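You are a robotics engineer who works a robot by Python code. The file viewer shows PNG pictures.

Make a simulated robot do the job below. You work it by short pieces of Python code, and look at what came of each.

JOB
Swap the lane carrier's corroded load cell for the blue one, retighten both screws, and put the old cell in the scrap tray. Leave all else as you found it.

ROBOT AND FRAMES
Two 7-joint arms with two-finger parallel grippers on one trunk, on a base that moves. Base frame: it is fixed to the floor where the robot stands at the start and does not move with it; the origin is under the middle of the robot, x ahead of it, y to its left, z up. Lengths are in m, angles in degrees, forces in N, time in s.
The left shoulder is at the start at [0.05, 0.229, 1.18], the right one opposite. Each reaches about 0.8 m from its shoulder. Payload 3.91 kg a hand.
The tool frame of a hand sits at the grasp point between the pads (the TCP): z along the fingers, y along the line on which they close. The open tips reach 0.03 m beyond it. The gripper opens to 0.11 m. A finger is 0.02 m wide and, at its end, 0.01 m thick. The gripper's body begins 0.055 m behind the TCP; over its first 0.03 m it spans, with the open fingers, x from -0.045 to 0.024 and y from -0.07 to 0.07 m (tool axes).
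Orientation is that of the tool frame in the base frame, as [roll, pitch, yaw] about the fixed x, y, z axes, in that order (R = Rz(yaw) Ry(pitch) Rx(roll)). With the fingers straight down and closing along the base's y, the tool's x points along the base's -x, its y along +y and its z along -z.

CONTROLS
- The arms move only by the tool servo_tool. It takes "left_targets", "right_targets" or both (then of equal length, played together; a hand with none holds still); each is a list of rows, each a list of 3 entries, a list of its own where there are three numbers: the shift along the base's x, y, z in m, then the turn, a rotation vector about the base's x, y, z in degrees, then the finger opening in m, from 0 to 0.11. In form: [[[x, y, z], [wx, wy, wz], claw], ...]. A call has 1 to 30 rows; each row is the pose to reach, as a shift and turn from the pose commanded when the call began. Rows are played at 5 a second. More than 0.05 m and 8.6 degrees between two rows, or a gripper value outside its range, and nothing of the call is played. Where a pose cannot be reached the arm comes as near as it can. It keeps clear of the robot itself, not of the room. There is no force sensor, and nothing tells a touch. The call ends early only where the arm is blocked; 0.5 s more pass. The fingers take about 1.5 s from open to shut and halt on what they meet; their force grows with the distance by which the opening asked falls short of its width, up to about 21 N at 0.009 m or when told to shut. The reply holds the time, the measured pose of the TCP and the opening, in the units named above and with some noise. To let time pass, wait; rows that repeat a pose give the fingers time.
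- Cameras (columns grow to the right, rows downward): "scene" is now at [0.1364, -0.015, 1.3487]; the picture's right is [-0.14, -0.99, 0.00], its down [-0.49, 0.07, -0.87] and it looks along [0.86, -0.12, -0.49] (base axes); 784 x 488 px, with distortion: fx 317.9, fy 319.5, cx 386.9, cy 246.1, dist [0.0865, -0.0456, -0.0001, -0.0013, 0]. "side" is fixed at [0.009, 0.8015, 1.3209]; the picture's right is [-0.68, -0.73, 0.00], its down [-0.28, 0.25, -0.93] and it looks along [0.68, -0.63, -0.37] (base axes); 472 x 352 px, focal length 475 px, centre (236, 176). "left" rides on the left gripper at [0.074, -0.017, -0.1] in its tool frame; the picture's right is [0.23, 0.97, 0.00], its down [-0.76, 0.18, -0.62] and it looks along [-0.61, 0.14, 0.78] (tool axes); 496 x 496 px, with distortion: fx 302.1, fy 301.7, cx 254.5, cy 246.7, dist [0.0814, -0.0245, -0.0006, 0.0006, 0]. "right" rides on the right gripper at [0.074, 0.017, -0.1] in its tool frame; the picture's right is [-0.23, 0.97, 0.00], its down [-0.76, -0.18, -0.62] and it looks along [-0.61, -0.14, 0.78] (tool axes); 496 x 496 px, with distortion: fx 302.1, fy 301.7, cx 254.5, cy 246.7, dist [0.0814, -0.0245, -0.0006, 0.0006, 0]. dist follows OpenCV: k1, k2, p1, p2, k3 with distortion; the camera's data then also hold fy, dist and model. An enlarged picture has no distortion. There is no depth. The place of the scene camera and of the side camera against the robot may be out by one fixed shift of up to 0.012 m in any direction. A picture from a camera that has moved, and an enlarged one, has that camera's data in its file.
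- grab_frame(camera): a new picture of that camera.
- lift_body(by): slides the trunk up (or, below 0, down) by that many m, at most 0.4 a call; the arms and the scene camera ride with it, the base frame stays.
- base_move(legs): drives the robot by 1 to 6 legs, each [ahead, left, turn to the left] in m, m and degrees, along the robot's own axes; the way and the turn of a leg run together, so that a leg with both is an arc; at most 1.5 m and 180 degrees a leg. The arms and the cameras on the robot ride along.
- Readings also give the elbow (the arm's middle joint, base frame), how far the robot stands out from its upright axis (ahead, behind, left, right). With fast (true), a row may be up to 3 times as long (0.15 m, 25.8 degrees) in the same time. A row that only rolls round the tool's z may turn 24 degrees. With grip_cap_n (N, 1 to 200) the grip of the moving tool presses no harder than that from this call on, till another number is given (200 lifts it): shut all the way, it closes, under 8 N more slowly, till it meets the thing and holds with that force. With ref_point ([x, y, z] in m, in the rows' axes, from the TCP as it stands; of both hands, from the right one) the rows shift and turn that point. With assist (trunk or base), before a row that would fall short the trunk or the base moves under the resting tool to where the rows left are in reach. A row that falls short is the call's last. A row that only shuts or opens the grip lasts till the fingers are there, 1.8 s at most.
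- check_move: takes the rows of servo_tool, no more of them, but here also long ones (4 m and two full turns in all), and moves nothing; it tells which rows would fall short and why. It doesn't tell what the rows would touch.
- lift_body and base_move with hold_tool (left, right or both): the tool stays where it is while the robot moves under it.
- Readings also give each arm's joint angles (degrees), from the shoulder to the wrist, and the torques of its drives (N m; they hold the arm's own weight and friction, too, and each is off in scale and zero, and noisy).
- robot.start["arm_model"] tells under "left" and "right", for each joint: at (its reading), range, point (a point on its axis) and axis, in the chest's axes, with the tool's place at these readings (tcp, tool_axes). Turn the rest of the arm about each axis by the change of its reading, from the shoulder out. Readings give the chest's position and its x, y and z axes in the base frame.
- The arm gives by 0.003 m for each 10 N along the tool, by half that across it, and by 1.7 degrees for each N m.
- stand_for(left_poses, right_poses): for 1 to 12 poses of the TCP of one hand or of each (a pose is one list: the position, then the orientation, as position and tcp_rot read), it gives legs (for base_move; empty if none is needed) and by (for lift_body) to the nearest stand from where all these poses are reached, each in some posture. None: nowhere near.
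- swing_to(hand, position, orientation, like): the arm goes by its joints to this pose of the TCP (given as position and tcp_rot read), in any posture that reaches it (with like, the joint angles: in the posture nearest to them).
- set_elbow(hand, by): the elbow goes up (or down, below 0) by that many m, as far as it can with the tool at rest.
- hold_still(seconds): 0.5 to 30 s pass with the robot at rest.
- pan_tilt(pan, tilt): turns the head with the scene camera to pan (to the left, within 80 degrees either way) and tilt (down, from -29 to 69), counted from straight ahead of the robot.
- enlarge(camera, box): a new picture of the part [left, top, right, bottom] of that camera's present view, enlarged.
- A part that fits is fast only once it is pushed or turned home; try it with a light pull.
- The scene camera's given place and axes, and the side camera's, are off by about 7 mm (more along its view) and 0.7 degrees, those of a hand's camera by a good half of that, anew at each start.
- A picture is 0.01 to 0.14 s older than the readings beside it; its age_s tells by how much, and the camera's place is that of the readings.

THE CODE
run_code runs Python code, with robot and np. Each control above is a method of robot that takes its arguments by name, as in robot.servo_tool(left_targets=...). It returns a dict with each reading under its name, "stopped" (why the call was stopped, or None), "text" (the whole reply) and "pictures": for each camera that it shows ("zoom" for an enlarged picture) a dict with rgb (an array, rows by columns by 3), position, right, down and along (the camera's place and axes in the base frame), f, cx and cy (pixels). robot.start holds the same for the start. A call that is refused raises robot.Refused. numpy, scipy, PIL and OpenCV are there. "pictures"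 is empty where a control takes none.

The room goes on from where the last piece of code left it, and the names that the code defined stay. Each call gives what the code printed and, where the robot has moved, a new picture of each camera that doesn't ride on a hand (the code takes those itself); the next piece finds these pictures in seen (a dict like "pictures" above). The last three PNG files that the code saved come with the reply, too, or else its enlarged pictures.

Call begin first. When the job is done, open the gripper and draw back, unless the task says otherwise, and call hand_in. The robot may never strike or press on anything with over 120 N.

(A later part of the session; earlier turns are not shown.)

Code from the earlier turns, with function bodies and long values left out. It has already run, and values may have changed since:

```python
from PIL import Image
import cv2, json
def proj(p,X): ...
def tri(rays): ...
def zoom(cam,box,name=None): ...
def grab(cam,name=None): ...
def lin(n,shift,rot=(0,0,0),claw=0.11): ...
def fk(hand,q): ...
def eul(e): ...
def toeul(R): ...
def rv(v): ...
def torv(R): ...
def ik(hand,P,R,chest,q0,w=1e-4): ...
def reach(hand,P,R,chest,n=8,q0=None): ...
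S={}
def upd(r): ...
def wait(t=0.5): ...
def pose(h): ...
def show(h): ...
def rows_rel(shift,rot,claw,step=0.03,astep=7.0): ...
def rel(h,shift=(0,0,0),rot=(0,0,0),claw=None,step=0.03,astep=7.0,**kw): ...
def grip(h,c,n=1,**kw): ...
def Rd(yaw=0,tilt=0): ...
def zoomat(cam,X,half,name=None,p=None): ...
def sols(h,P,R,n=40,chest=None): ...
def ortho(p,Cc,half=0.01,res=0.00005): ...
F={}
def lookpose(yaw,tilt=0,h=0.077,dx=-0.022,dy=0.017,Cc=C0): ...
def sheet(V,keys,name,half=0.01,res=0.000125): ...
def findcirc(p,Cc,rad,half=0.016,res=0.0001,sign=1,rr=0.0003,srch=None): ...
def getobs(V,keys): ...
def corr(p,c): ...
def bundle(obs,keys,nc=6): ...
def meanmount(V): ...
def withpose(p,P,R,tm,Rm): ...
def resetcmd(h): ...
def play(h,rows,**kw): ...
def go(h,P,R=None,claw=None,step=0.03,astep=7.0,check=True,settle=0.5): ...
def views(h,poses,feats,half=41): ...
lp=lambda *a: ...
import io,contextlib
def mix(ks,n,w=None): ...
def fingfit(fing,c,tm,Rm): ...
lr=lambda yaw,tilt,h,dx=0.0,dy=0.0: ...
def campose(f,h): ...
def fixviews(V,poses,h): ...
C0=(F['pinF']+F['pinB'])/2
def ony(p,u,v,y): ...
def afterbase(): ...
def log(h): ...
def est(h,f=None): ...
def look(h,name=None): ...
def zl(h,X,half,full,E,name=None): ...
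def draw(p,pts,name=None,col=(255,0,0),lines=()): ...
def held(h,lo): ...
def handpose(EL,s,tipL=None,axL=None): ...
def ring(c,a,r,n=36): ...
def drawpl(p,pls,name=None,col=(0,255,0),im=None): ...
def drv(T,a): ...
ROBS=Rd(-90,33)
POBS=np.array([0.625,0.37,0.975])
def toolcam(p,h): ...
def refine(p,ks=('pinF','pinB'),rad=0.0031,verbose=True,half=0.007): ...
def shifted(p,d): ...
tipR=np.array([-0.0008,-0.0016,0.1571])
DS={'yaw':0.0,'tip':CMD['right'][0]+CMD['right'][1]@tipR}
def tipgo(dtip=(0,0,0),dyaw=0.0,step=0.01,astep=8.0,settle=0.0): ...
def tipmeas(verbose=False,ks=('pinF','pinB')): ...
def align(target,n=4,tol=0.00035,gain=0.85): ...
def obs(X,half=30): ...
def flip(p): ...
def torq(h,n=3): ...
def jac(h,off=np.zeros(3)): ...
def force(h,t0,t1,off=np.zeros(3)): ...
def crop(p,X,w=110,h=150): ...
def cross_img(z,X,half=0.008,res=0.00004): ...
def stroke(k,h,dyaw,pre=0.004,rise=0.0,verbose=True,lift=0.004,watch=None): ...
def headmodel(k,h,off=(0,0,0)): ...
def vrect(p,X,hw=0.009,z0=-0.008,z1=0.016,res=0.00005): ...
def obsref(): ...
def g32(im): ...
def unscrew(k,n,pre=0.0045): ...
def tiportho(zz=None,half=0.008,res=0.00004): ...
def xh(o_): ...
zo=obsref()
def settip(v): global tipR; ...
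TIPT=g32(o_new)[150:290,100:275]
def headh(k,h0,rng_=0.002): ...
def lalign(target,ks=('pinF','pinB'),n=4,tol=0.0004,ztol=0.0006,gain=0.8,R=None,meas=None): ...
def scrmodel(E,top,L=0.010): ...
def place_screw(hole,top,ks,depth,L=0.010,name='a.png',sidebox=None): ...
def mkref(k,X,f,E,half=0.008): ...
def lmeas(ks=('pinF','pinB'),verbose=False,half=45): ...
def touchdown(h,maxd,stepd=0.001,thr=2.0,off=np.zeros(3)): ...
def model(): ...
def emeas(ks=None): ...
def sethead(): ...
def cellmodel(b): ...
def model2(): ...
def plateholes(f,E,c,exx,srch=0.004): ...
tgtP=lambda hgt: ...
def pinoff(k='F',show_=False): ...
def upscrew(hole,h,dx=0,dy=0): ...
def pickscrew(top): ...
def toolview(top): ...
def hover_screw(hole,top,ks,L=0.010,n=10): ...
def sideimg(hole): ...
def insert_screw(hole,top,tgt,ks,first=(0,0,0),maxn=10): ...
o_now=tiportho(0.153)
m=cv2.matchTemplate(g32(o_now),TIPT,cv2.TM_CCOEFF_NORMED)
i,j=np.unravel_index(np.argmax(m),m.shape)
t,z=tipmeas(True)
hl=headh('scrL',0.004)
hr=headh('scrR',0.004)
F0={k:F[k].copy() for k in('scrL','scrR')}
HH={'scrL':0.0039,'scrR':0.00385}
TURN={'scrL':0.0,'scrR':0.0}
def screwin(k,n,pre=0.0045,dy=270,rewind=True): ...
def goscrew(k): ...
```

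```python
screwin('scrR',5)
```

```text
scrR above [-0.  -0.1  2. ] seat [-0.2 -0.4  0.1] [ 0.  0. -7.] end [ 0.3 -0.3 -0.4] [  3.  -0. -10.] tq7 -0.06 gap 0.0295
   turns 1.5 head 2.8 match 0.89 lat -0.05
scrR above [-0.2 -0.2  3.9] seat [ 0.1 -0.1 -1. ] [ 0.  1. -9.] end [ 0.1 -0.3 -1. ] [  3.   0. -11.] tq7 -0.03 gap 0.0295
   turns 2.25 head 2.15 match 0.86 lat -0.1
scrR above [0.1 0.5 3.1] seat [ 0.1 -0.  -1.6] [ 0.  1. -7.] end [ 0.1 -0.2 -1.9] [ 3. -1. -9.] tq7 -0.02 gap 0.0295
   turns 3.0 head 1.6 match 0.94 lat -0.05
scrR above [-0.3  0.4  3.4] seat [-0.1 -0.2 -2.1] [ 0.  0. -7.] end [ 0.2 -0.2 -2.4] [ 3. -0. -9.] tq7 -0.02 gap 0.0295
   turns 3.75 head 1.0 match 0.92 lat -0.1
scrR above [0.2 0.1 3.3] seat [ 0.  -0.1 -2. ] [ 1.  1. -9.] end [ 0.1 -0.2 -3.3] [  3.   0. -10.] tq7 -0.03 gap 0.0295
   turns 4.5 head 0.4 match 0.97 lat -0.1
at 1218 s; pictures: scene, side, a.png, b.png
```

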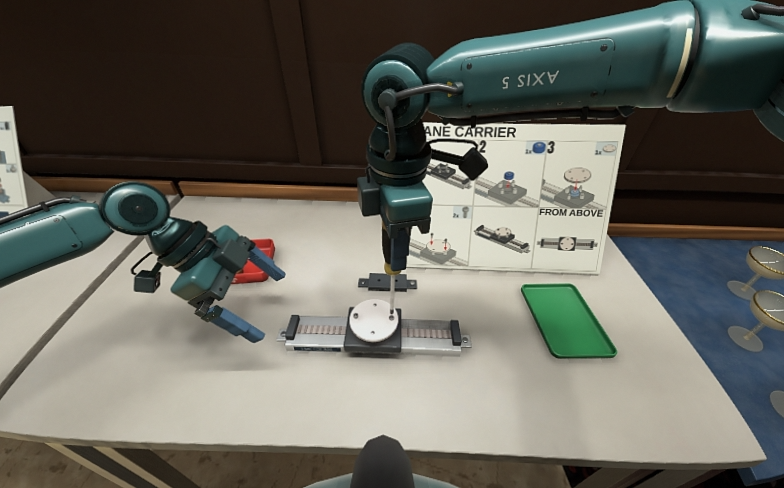

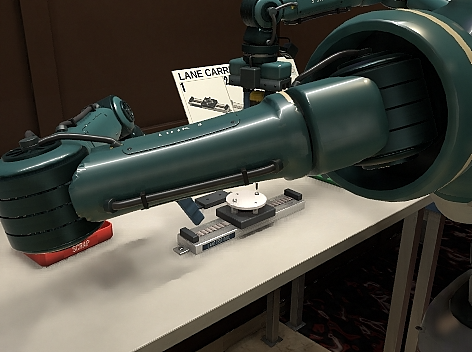

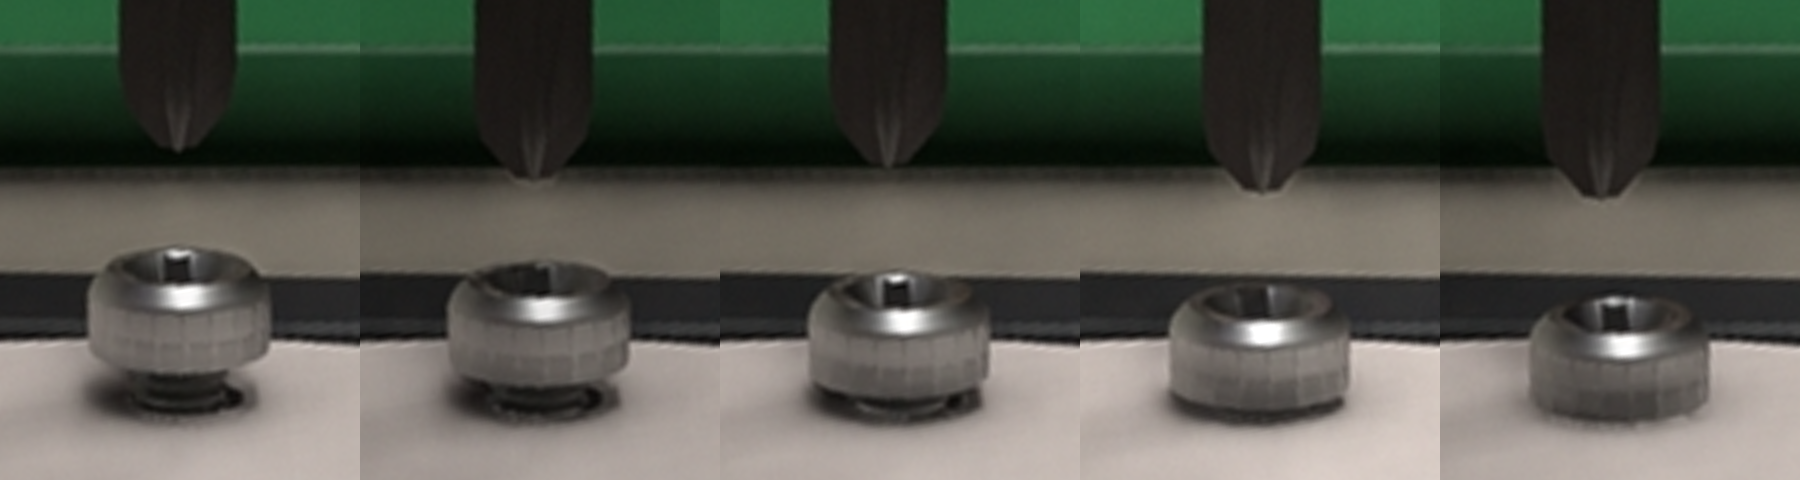

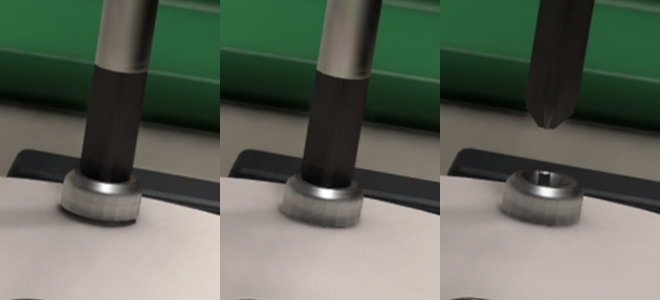

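```python
tipgo((0,0,0.003),0)
goscrew('scrL')
screwin('scrL',5)
```

```text
scrL above [-0.4 -0.5  3. ] seat [-0.1 -0.2 -0.7] [ 0.  1. -9.] end [ 0.1 -0.2 -1. ] [  3.  -1. -10.] tq7 -0.01 gap 0.0295
   turns 1.5 head 2.8 match 0.89 lat 0.05
scrL above [0.3 0.5 2.9] seat [ 0.1  0.1 -1. ] [ 0.  1. -7.] end [ 0.1 -0.1 -1.3] [ 2. -0. -8.] tq7 -0.04 gap 0.0295
   turns 2.25 head 2.25 match 0.89 lat 0.0
scrL above [ 0.1 -0.1  3.5] seat [-0.  -0.1 -1.3] [ 1.  1. -9.] end [ 0.3  0.  -2.3] [ 2.  0. -9.] tq7 -0.01 gap 0.0295
   turns 3.0 head 1.65 match 0.89 lat 0.0
scrL above [0.4 0.1 2.8] seat [-0.  -0.  -1.7] [ 0.  1. -8.] end [ 0.2 -0.2 -2.2] [ 1.  1. -7.] tq7 -0.02 gap 0.0295
   turns 3.75 head 1.05 match 0.89 lat 0.0
scrL above [-0.2 -0.4  2.7] seat [-0.1 -0.1 -2.4] [ 0.  0. -7.] end [ 0.2 -0.2 -3.1] [ 1. -0. -7.] tq7 -0.02 gap 0.0295
   turns 4.5 head 0.4 match 0.93 lat 0.0
at 1328 s; pictures: scene, side, a.png, b.png
```

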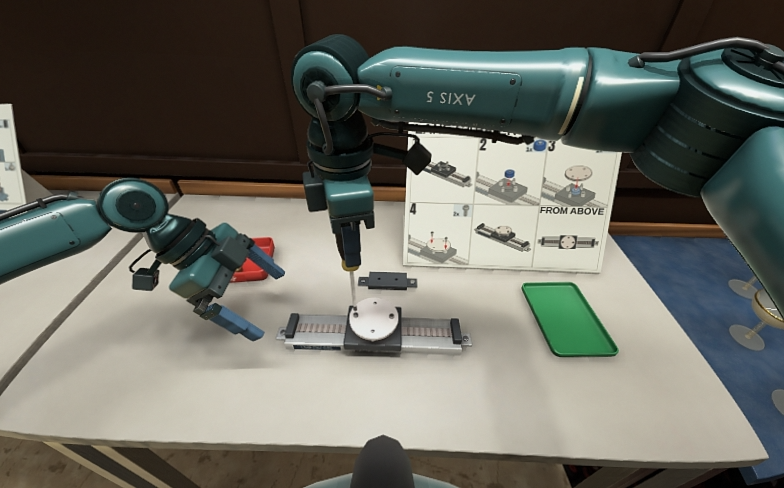

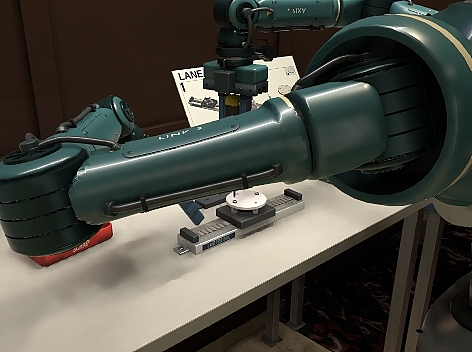

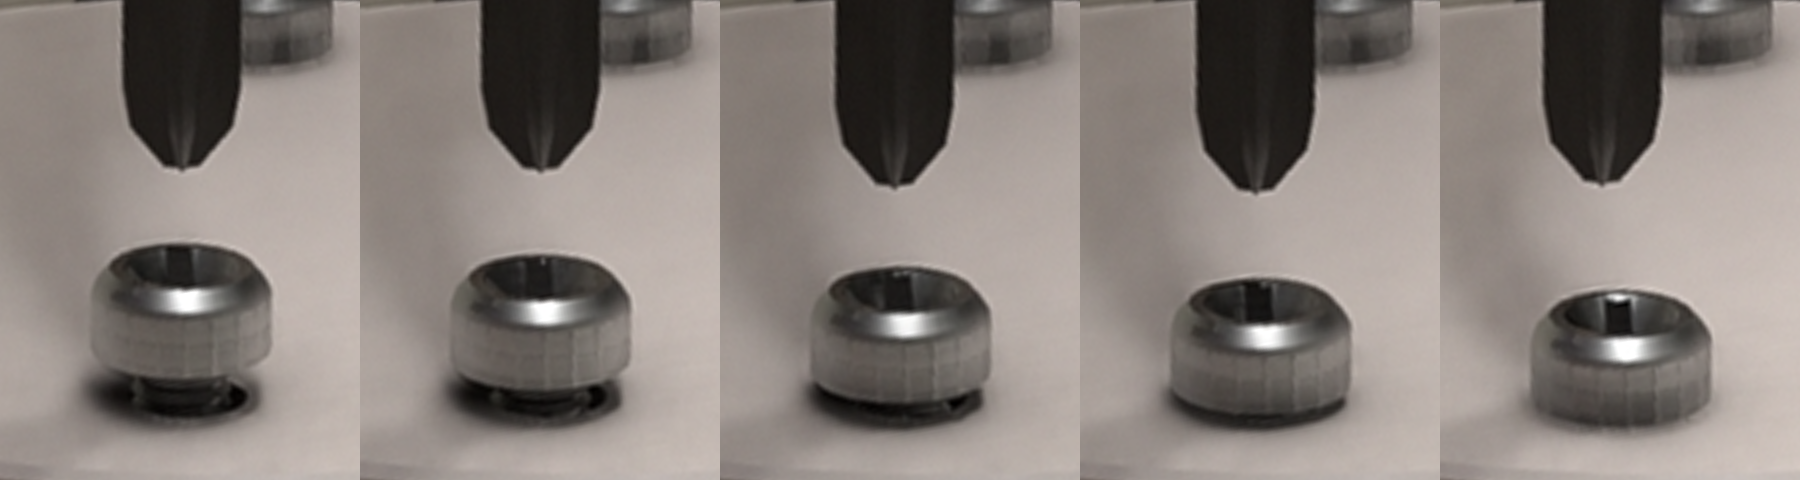

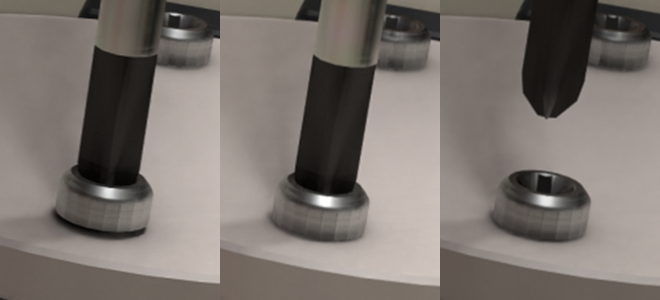

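```python
def seat(k,pre=0.007):
    top=F[k]+[0,0,HH[k]]
    with contextlib.redirect_stdout(io.StringIO()): align(top+[0,0,0.003],n=4,tol=0.0005)
    t,z=tipmeas(); print('above',((t-top)*1000).round(1))
    tq0=torq('right',3)
    tipgo((0,0,top[2]-0.0035-pre-t[2]),0,step=0.003,settle=0.5)
    t1,z=tipmeas(); print('seat',((t1-F[k])*1000).round(1),force('right',tq0,torq('right',2),tipR).round(1)); return tq0
def tighten(k,tq0,steps,dy=6,lim=0.25):
    ims=[]
    for i in range(steps):
        tipgo((0,0,-0.0008*dy/360),-dy); tq=torq('right',2); t,z=tipmeas()
        yr=(S['right_tcp_rot'][2]-180-DS['yaw']+180)%360-180
        print(round(14.5-DS['yaw'],1),'tq7',round(tq[6]-tq0[6],3),'lag',round(yr,1),'tip',((t-F[k])*1000).round(1),'F',force('right',tq0,tq,tipR).round(0),'gap',S['right_finger_gap'])
        ims.append(np.vstack([crop(obs(F[k],25),F[k]),cv2.resize(np.array(zoom('right',[233,111,263,141])['rgb']),(220,220))]))
        if abs(tq[6]-tq0[6])>lim or abs(S['right_finger_gap']-0.0295)>0.0006: break
    Image.fromarray(np.hstack(ims[-8:])).save('a.png')
tipgo((0,0,0),270,settle=0.5)
tq0=seat('scrL')
tipgo((0,0,-0.0002),-120,settle=0.5)
tighten('scrL',tq0,14,lim=0.12)
```

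```text
above [0.3 0.5 2.7]
seat [-0.1  0.  -3.1] [  0.1   1.  -13. ]
126.0 tq7 -0.007 lag 0.1 tip [ 0.2  0.2 -3.2] F [  1.   1. -13.] gap 0.0295
132.0 tq7 -0.017 lag 0.1 tip [ 0.1  0.2 -3.3] F [  1.   1. -12.] gap 0.0295
138.0 tq7 -0.002 lag 0.2 tip [ 0.2  0.3 -3.1] F [  1.   1. -13.] gap 0.0295
144.0 tq7 0.003 lag 0.0 tip [ 0.2  0.2 -3.2] F [  1.   1. -12.] gap 0.0295
150.0 tq7 -0.002 lag 0.0 tip [ 0.2  0.2 -3.3] F [  1.   1. -13.] gap 0.0295
156.0 tq7 0.003 lag 0.2 tip [ 0.3  0.2 -3.1] F [  1.   0. -12.] gap 0.0295
162.0 tq7 -0.002 lag 0.0 tip [ 0.2  0.1 -3.6] F [  0.   1. -12.] gap 0.0295
168.0 tq7 0.018 lag 0.2 tip [ 0.3  0.1 -3.4] F [  1.   1. -13.] gap 0.0295
174.0 tq7 0.003 lag 0.1 tip [ 0.3  0.1 -3.6] F [  0.   1. -13.] gap 0.0295
180.0 tq7 0.008 lag 0.3 tip [ 0.3  0.1 -3.7] F [  1.   0. -13.] gap 0.0295
186.0 tq7 -0.002 lag 0.2 tip [ 0.3  0.1 -3.5] F [  0.   0. -15.] gap 0.0295
192.0 tq7 0.003 lag -0.1 tip [ 0.4  0.2 -3.6] F [  1.   0. -15.] gap 0.0295
198.0 tq7 0.008 lag 0.0 tip [ 0.5  0.1 -3.7] F [  1.   0. -13.] gap 0.0295
204.0 tq7 -0.002 lag -0.1 tip [ 0.5  0.1 -3.5] F [ -0.   0. -13.] gap 0.0295
at 1371 s; pictures: scene, side, a.png
```

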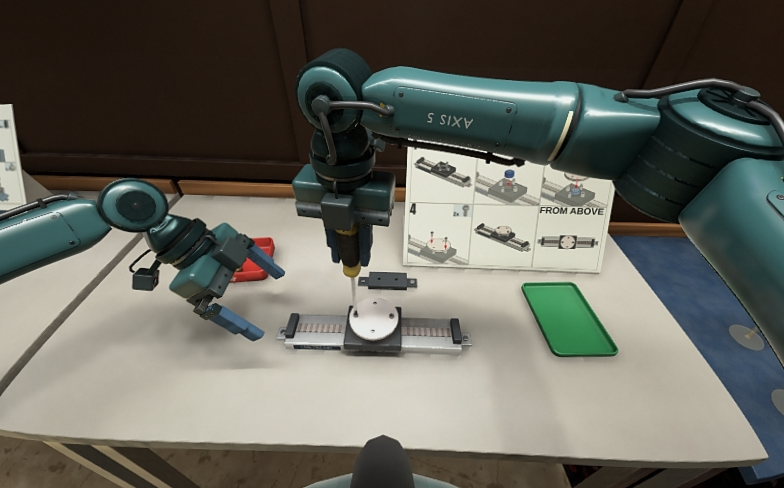

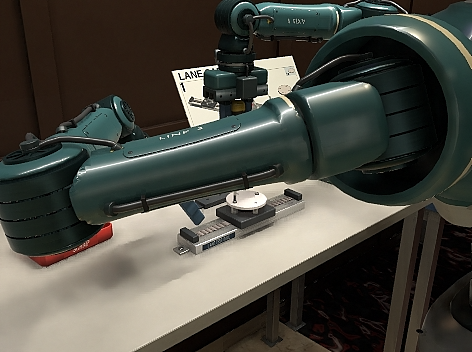

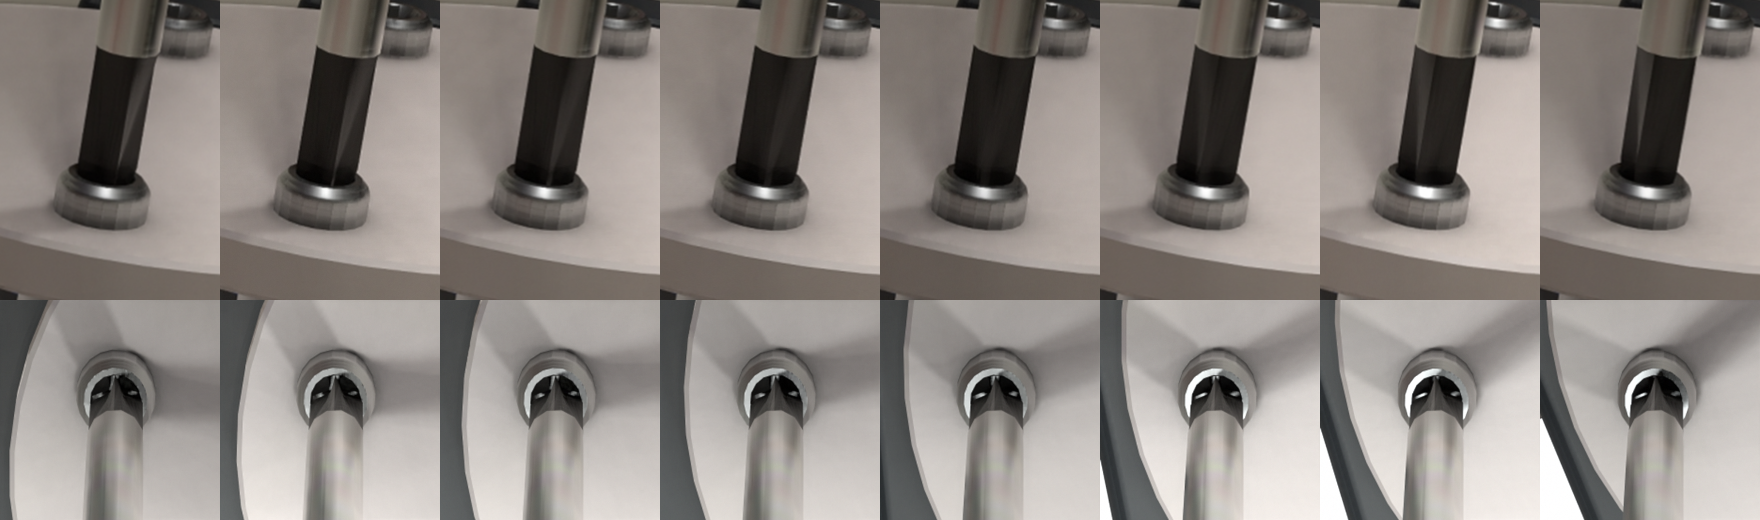

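```python
tighten('scrL',tq0,11,lim=0.10); show('right')
```

```text
210.0 tq7 0.023 lag 0.3 tip [ 0.4  0.1 -3.8] F [  1.   1. -13.] gap 0.0295
216.0 tq7 0.033 lag 0.0 tip [ 0.5  0.  -3.7] F [  1.   0. -12.] gap 0.0295
222.0 tq7 0.043 lag -0.1 tip [ 0.7 -0.  -3.2] F [  1.   1. -12.] gap 0.0295
228.0 tq7 0.038 lag 0.3 tip [ 0.6  0.  -3.7] F [  1.   0. -12.] gap 0.0295
234.0 tq7 0.048 lag 0.1 tip [ 0.6  0.  -4. ] F [  1.   0. -13.] gap 0.0295
240.0 tq7 0.063 lag 0.1 tip [ 0.7 -0.1 -3.4] F [  0.  -1. -14.] gap 0.0295
246.0 tq7 -0.002 lag 0.1 tip [ 0.7 -0.2 -3.1] F [  1.   0. -13.] gap 0.0295
252.0 tq7 0.068 lag 0.0 tip [ 0.7 -0.2 -3.7] F [  1.   0. -13.] gap 0.0295
258.0 tq7 0.078 lag 0.3 tip [ 0.7 -0.2 -3.8] F [  1.   0. -15.] gap 0.0295
264.0 tq7 0.088 lag 0.4 tip [ 0.7 -0.2 -3.9] F [  2.   1. -15.] gap 0.0295
270.0 tq7 0.108 lag 0.4 tip [ 0.7 -0.3 -3.7] F [  1.   1. -13.] gap 0.0295
right [0.6236, 0.2183, 1.077] [-179.5, 0.1, -75.1] gap 0.0295 q [99.1, 5.8, -90.9, 82.9, -81.3, 91.0, 152.2] chest [0.1784, 0.17, 1.2096]
at 1390 s; pictures: scene, side, a.png
```

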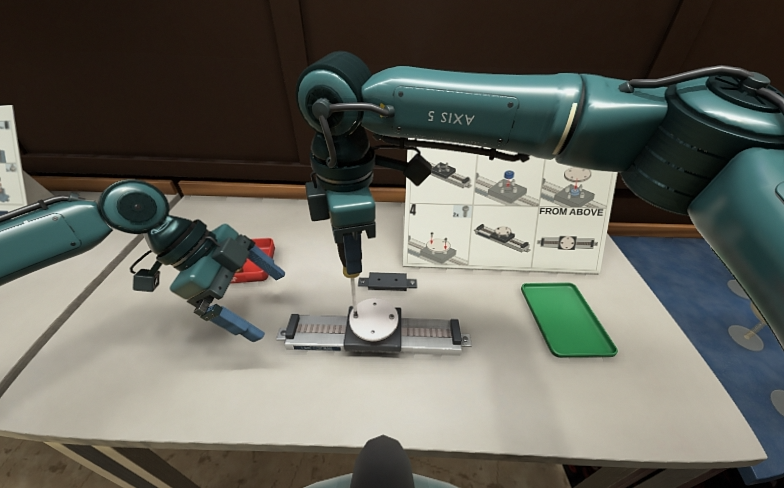

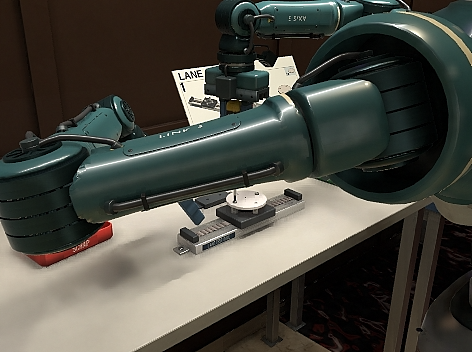

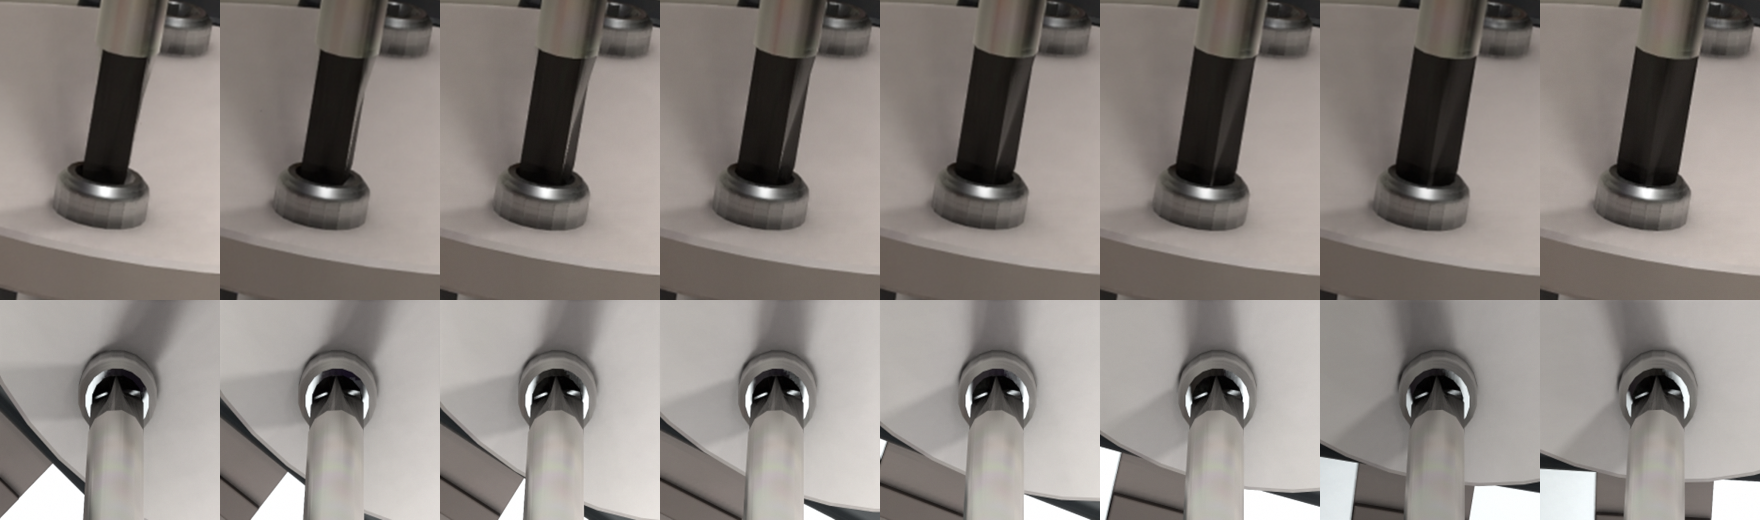

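```python
def release(k):
    tipgo((0,0,0),1.5); t,z=tipmeas()
    tipgo((0,0,0.0155),0,step=0.003,settle=0.5)
    h,s,v,lat=headh(k,0.0); HH[k]=h; print(k,'head',round(h*1000,2),round(s,2),lat)
    t,z=tipmeas(); return np.vstack([v,cv2.resize(cross_img(z,F[k]),(360,360))])
iL=release('scrL')
goscrew('scrR')
tq0=seat('scrR')
tipgo((0,0,-0.0003),-168,settle=0.5)
tighten('scrR',tq0,17,lim=0.11); show('right')
Image.fromarray(iL).save('b.png')
```

```text
scrL head -0.05 0.9 -0.35000000000000003
above [-0.   0.2  3. ]
seat [ 0.  -0.4 -3. ] [  0.6   1.2 -13. ]
174.0 tq7 0.038 lag -0.1 tip [ 0.6  0.2 -4. ] F [ -0.   0. -12.] gap 0.0295
180.0 tq7 0.018 lag 0.0 tip [ 0.7  0.2 -4.1] F [  1.   0. -13.] gap 0.0295
186.0 tq7 0.023 lag 0.2 tip [ 0.8  0.1 -3.8] F [  1.   1. -13.] gap 0.0295
192.0 tq7 0.023 lag 0.0 tip [ 0.7  0.1 -4.2] F [  1.   0. -13.] gap 0.0295
198.0 tq7 0.028 lag 0.2 tip [ 0.8  0.1 -4. ] F [ -0.   1. -15.] gap 0.0295
204.0 tq7 0.048 lag 0.2 tip [ 0.6 -0.2 -4.3] F [  0.   1. -15.] gap 0.0295
210.0 tq7 0.048 lag 0.0 tip [ 0.7 -0.2 -4. ] F [  0.   1. -15.] gap 0.0295
216.0 tq7 0.053 lag 0.1 tip [ 0.7 -0.3 -4.1] F [  0.   1. -15.] gap 0.0295
222.0 tq7 0.073 lag 0.1 tip [ 0.7 -0.3 -3.8] F [  1.   1. -15.] gap 0.0295
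228.0 tq7 0.008 lag 0.0 tip [ 0.7 -0.3 -4. ] F [  1.   1. -13.] gap 0.0295
234.0 tq7 0.113 lag 0.3 tip [ 0.7 -0.5 -3.4] F [  1.   1. -13.] gap 0.0294
right [0.622, 0.1569, 1.0778] [-179.9, -0.1, -39.2] gap 0.0294 q [94.8, 16.4, -85.9, 92.0, -85.2, 95.2, 115.3] chest [0.1784, 0.1691, 1.2104]
at 1433 s; pictures: scene, side, a.png, b.png
```

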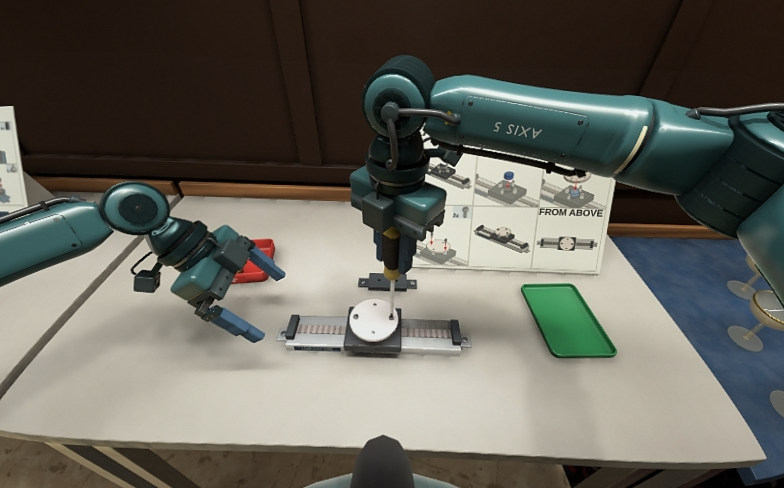

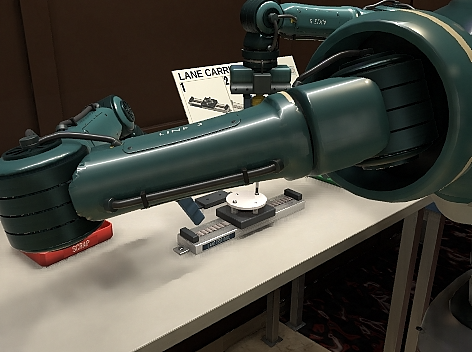

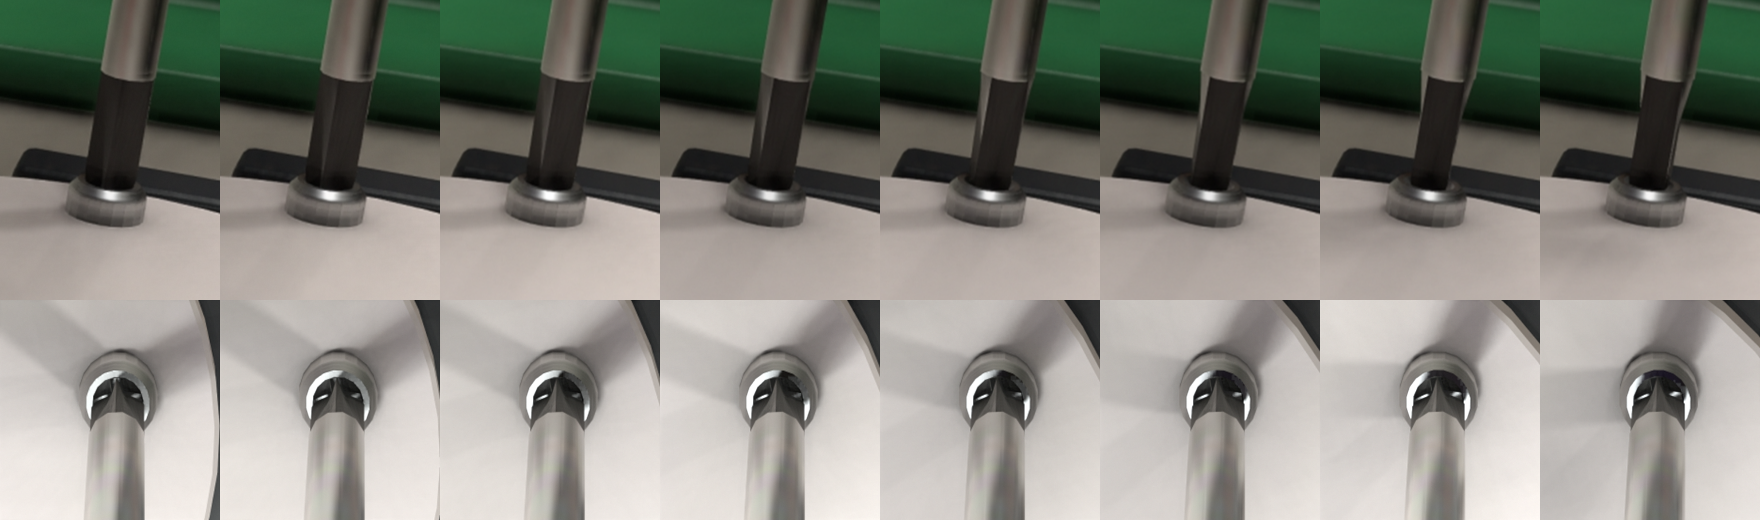

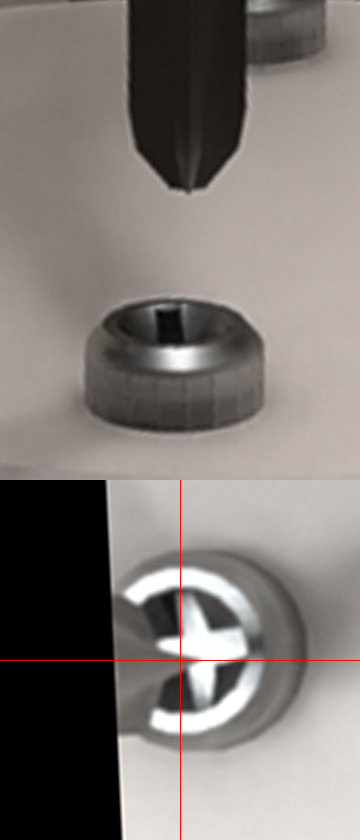

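```python
tighten('scrR',tq0,9,dy=4,lim=0.2); show('right')
```

```text
238.0 tq7 0.068 lag 0.3 tip [ 0.7 -0.4 -3.7] F [  1.   1. -13.] gap 0.0294
242.0 tq7 0.103 lag 0.2 tip [ 0.7 -0.4 -3.7] F [  1.   1. -13.] gap 0.0294
246.0 tq7 0.093 lag 0.2 tip [ 0.7 -0.3 -3.9] F [  1.   1. -15.] gap 0.0294
250.0 tq7 0.103 lag 0.0 tip [ 0.7 -0.4 -3.5] F [  1.   1. -15.] gap 0.0294
254.0 tq7 0.088 lag 0.2 tip [ 0.7 -0.2 -4. ] F [  1.   1. -15.] gap 0.0294
258.0 tq7 0.088 lag 0.1 tip [ 0.7 -0.2 -3.5] F [  1.   1. -13.] gap 0.0294
262.0 tq7 0.093 lag 0.1 tip [ 0.6 -0.2 -3.6] F [  1.   1. -13.] gap 0.0294
266.0 tq7 0.103 lag 0.1 tip [ 0.6 -0.2 -3.7] F [  1.   1. -13.] gap 0.0294
270.0 tq7 0.083 lag 0.0 tip [ 0.6 -0.2 -3.6] F [  1.   1. -13.] gap 0.0294
right [0.6211, 0.1578, 1.0774] [-179.8, -0.3, -75.5] gap 0.0294 q [95.5, 16.2, -86.8, 92.2, -84.9, 94.7, 151.8] chest [0.1784, 0.1702, 1.2111]
at 1448 s; pictures: scene, side, a.png
```

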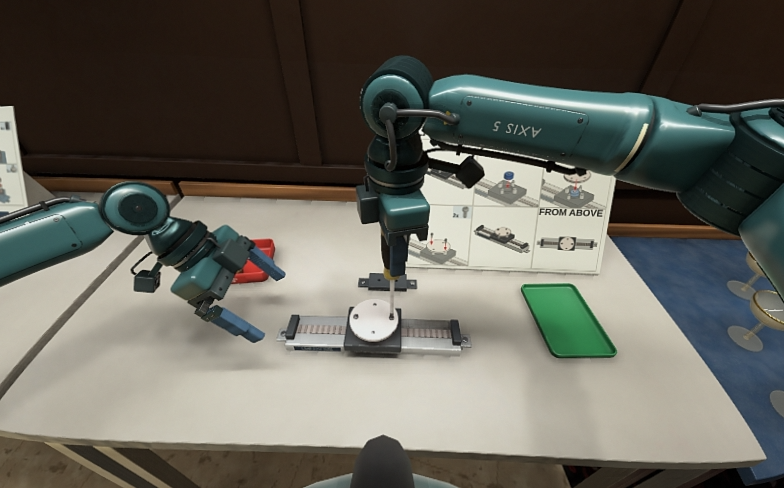

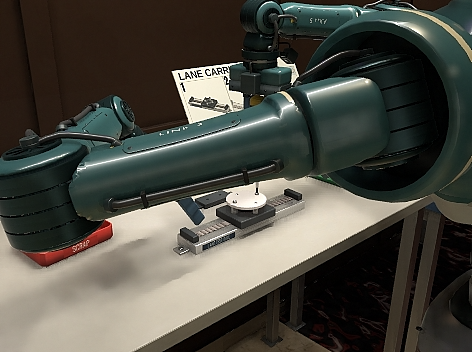

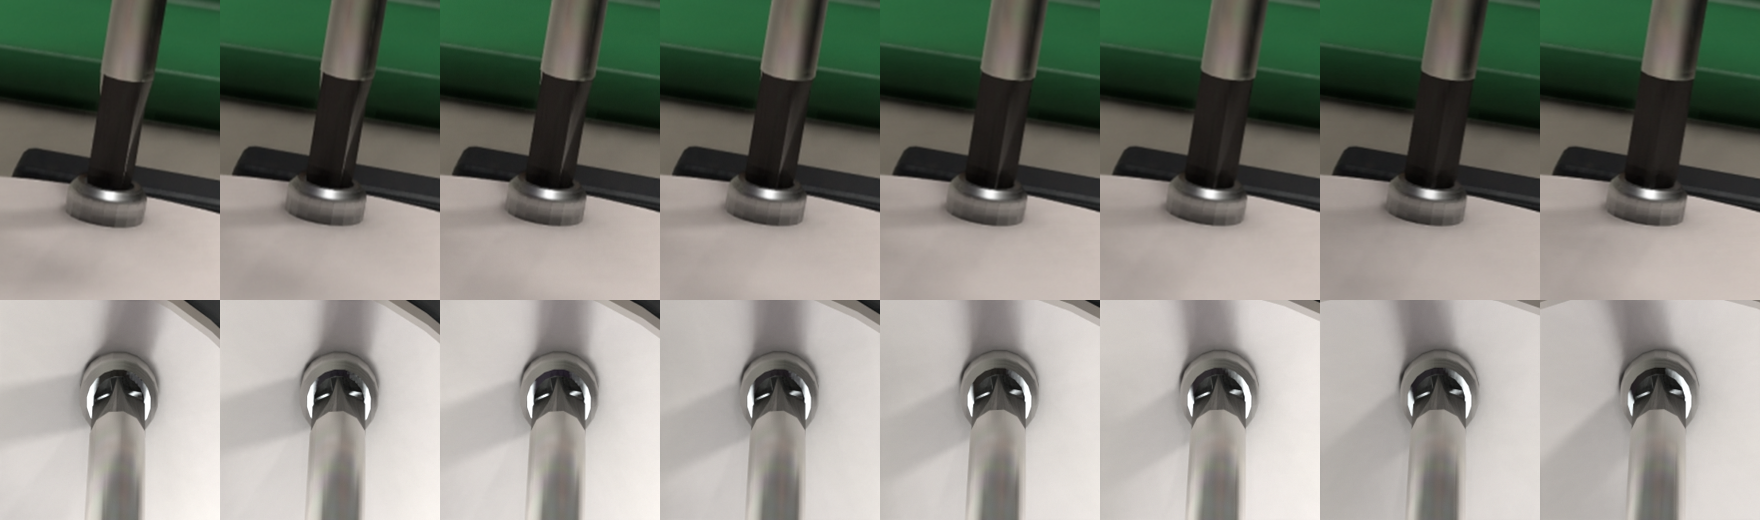

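```python
iR=release('scrR')
tipgo((0,0,0.012),0,step=0.004,settle=0.5)
tipgo((0,0.03,0),270,settle=0.5)
fr,ER=look('right'); zz=zl('right',C0,45,fr,ER); d=refine(zz); zz=shifted(zz,d)
o_now=tiportho(0.153)
Image.fromarray(np.hstack([xh(o_now),cross_img(zz,F0['scrL']),cross_img(zz,F0['scrR']),xh(ortho(zz,F['pinF'],0.008,0.00004))])).save('a.png')
F['scrL'],F['scrR']=F0['scrL'].copy(),F0['scrR'].copy()
hl=headh('scrL',0.0); hr=headh('scrR',0.0); print(hl[0],hl[1],hl[3],hr[0],hr[1],hr[3])
Image.fromarray(np.hstack([hl[2],hr[2],vrect(zo,F['scrR'])])).save('b.png')
```

```text
scrR head -0.0 0.94 -0.1
   pinF [0.5956 0.8176 0.    ] [0.5781 0.8176 0.1003] 0.037
   pinB [0.7244 0.345  0.    ] [0.6356 0.346  0.2368] 0.012
-5.000000000000013e-05 0.8997412 -0.45 -0.0001499999999999998 0.9797923 -0.5
at 1460 s; pictures: scene, side, a.png, b.png
```

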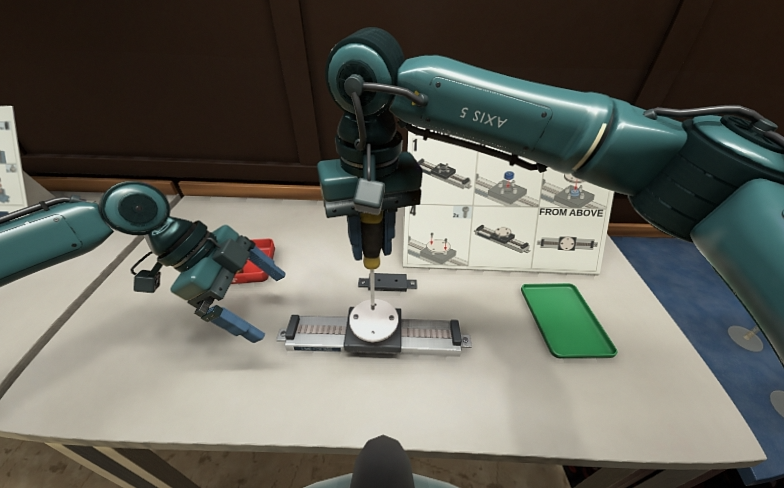

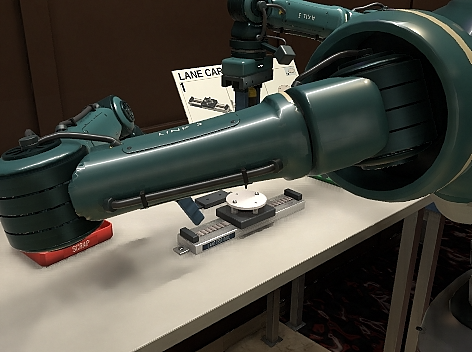

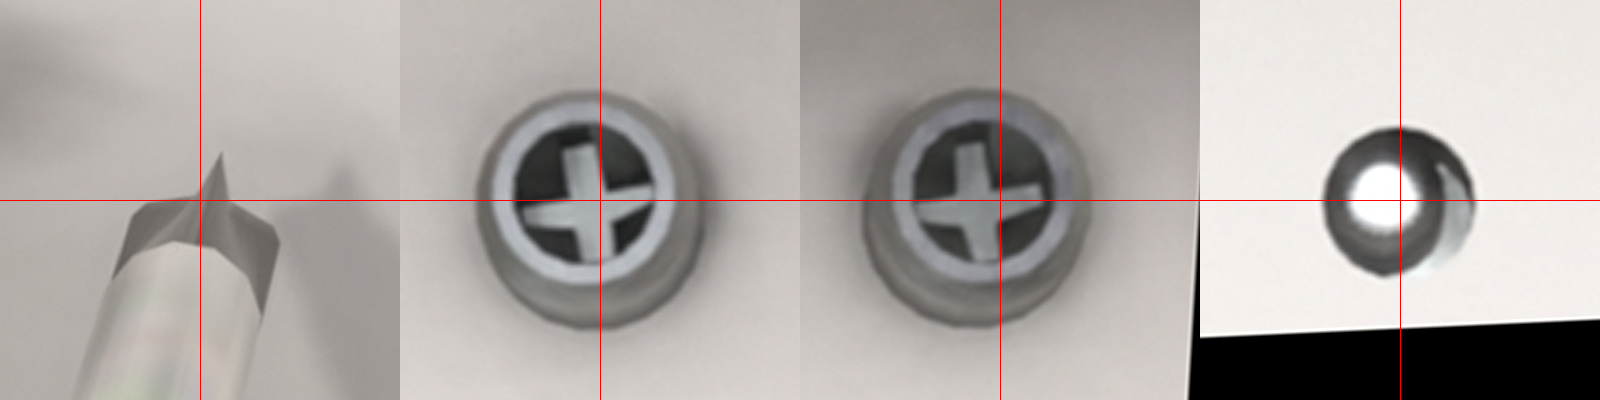

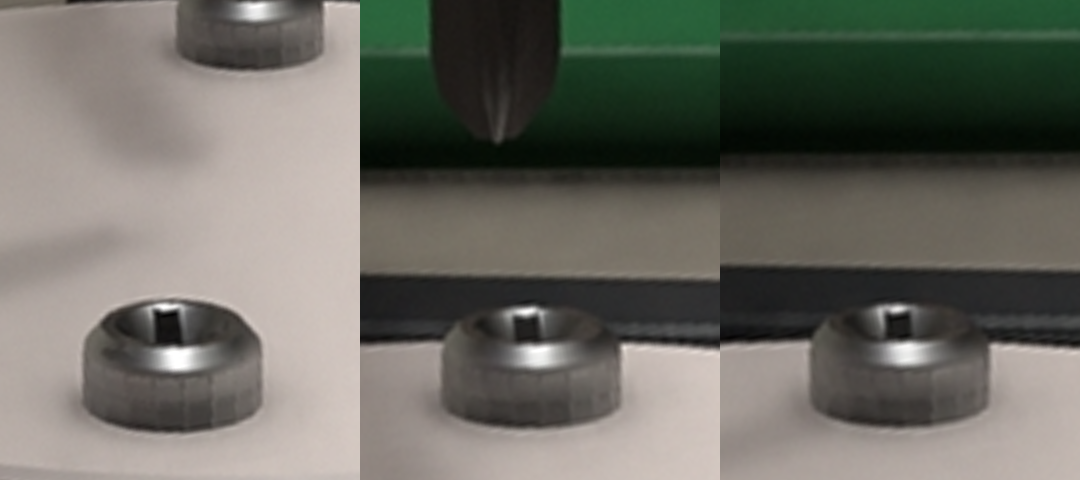

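```python
settip([-0.00115,0.00025,0.1571])
for k in F0: F[k]=F0[k]+[0.00045,0.00062,0]; HH[k]=0.0
t,z=tipmeas(ks=('pinF',)); tipgo(np.r_[(F['scrR']-t)[:2],0],20-DS['yaw'],step=0.01,settle=0.5)
t,z=tipmeas(); tipgo(F['scrR']+[0,0,0.006]-t,0,step=0.004,settle=0.5)
tq0=seat('scrR',pre=0.009); tq0[6]=torq('right',8)[6]; print(tq0[6])
def pull(k,tq0,steps,dy=6,lim=0.22):
    y0=DS['yaw']; ims=[]
    for i in range(steps):
        tipgo((0,0,0),-dy); tq=torq('right',6); t,z=tipmeas()
        print(round(y0-DS['yaw'],1),'tq7',round(tq[6]-tq0[6],3),'tip',((t-F[k])*1000).round(1),'F',force('right',tq0,tq,tipR).round(0),'gap',S['right_finger_gap'])
        ims.append(np.vstack([crop(obs(F[k],25),F[k]),cv2.resize(np.array(zoom('right',[233,111,263,141])['rgb']),(220,220))]))
        if abs(tq[6]-tq0[6])>lim or abs(S['right_finger_gap']-0.0295)>0.0006: break
    Image.fromarray(np.hstack(ims[-8:])).save('a.png')
pull('scrR',tq0,6)
```

```text
above [-0.1  0.1  3.5]
seat [ 0.4 -0.  -4.1] [  1.    1.1 -16.9]
-0.025
6.0 tq7 0.06 tip [ 0.8  0.3 -4.2] F [  1.   1. -18.] gap 0.0294
12.0 tq7 0.073 tip [ 0.8  0.3 -4.3] F [  1.   1. -18.] gap 0.0294
18.0 tq7 0.058 tip [ 1.   0.3 -4.6] F [ -0.   1. -18.] gap 0.0294
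24.0 tq7 0.072 tip [ 0.9  0.2 -4.2] F [  0.   1. -19.] gap 0.0294
30.0 tq7 0.108 tip [ 0.9  0.1 -4.8] F [  0.   1. -19.] gap 0.0294
36.0 tq7 0.108 tip [ 0.9  0.  -4.5] F [  0.   1. -19.] gap 0.0294
at 1498 s; pictures: scene, side, a.png
```

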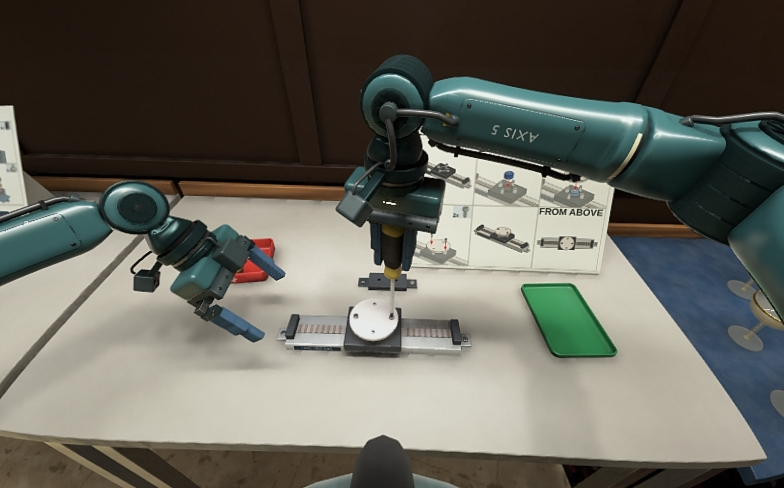

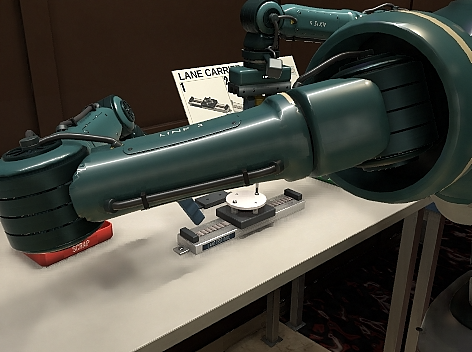

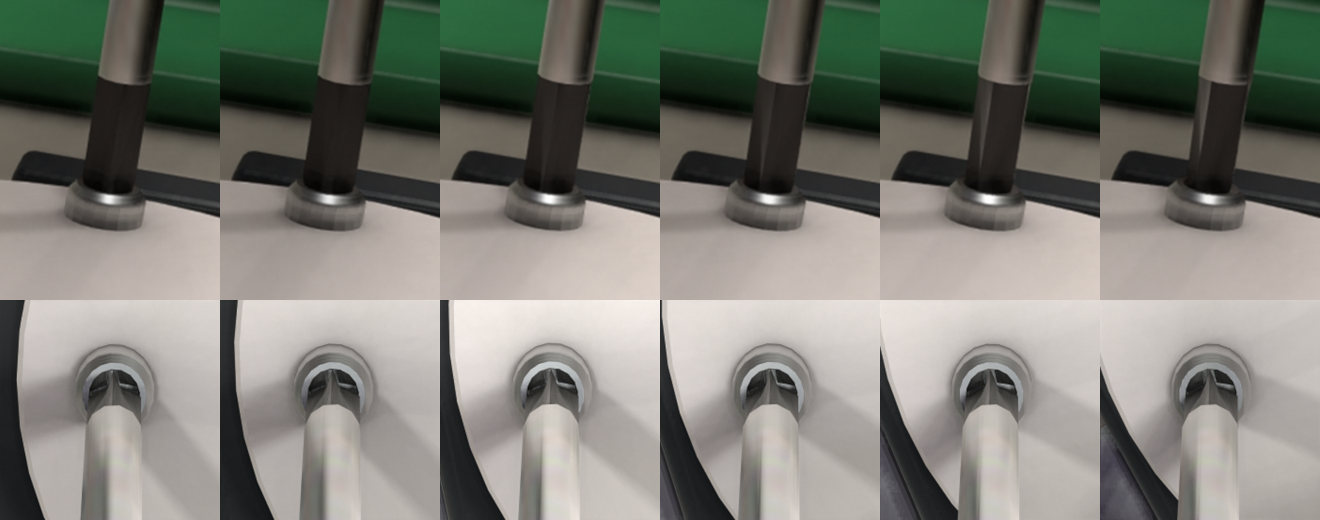

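```python
pull('scrR',tq0,8,dy=7,lim=0.2)
```

```text
7.0 tq7 0.08 tip [ 0.8 -0.1 -4.4] F [  0.   1. -19.] gap 0.0294
14.0 tq7 0.118 tip [ 0.7 -0.3 -4.3] F [  0.   0. -18.] gap 0.0294
21.0 tq7 0.095 tip [ 0.5 -0.4 -4.6] F [  0.   0. -19.] gap 0.0294
28.0 tq7 0.095 tip [ 0.4 -0.4 -4.3] F [  0.   1. -19.] gap 0.0294
35.0 tq7 0.118 tip [ 0.2 -0.5 -4. ] F [  0.   1. -18.] gap 0.0294
42.0 tq7 0.112 tip [ 0.2 -0.5 -4.3] F [  0.   1. -20.] gap 0.0294
49.0 tq7 0.082 tip [-0.  -0.5 -5. ] F [  0.   1. -18.] gap 0.0294
56.0 tq7 0.117 tip [-0.2 -0.3 -4.6] F [  1.   1. -19.] gap 0.0294
at 1528 s; pictures: scene, side, a.png
```

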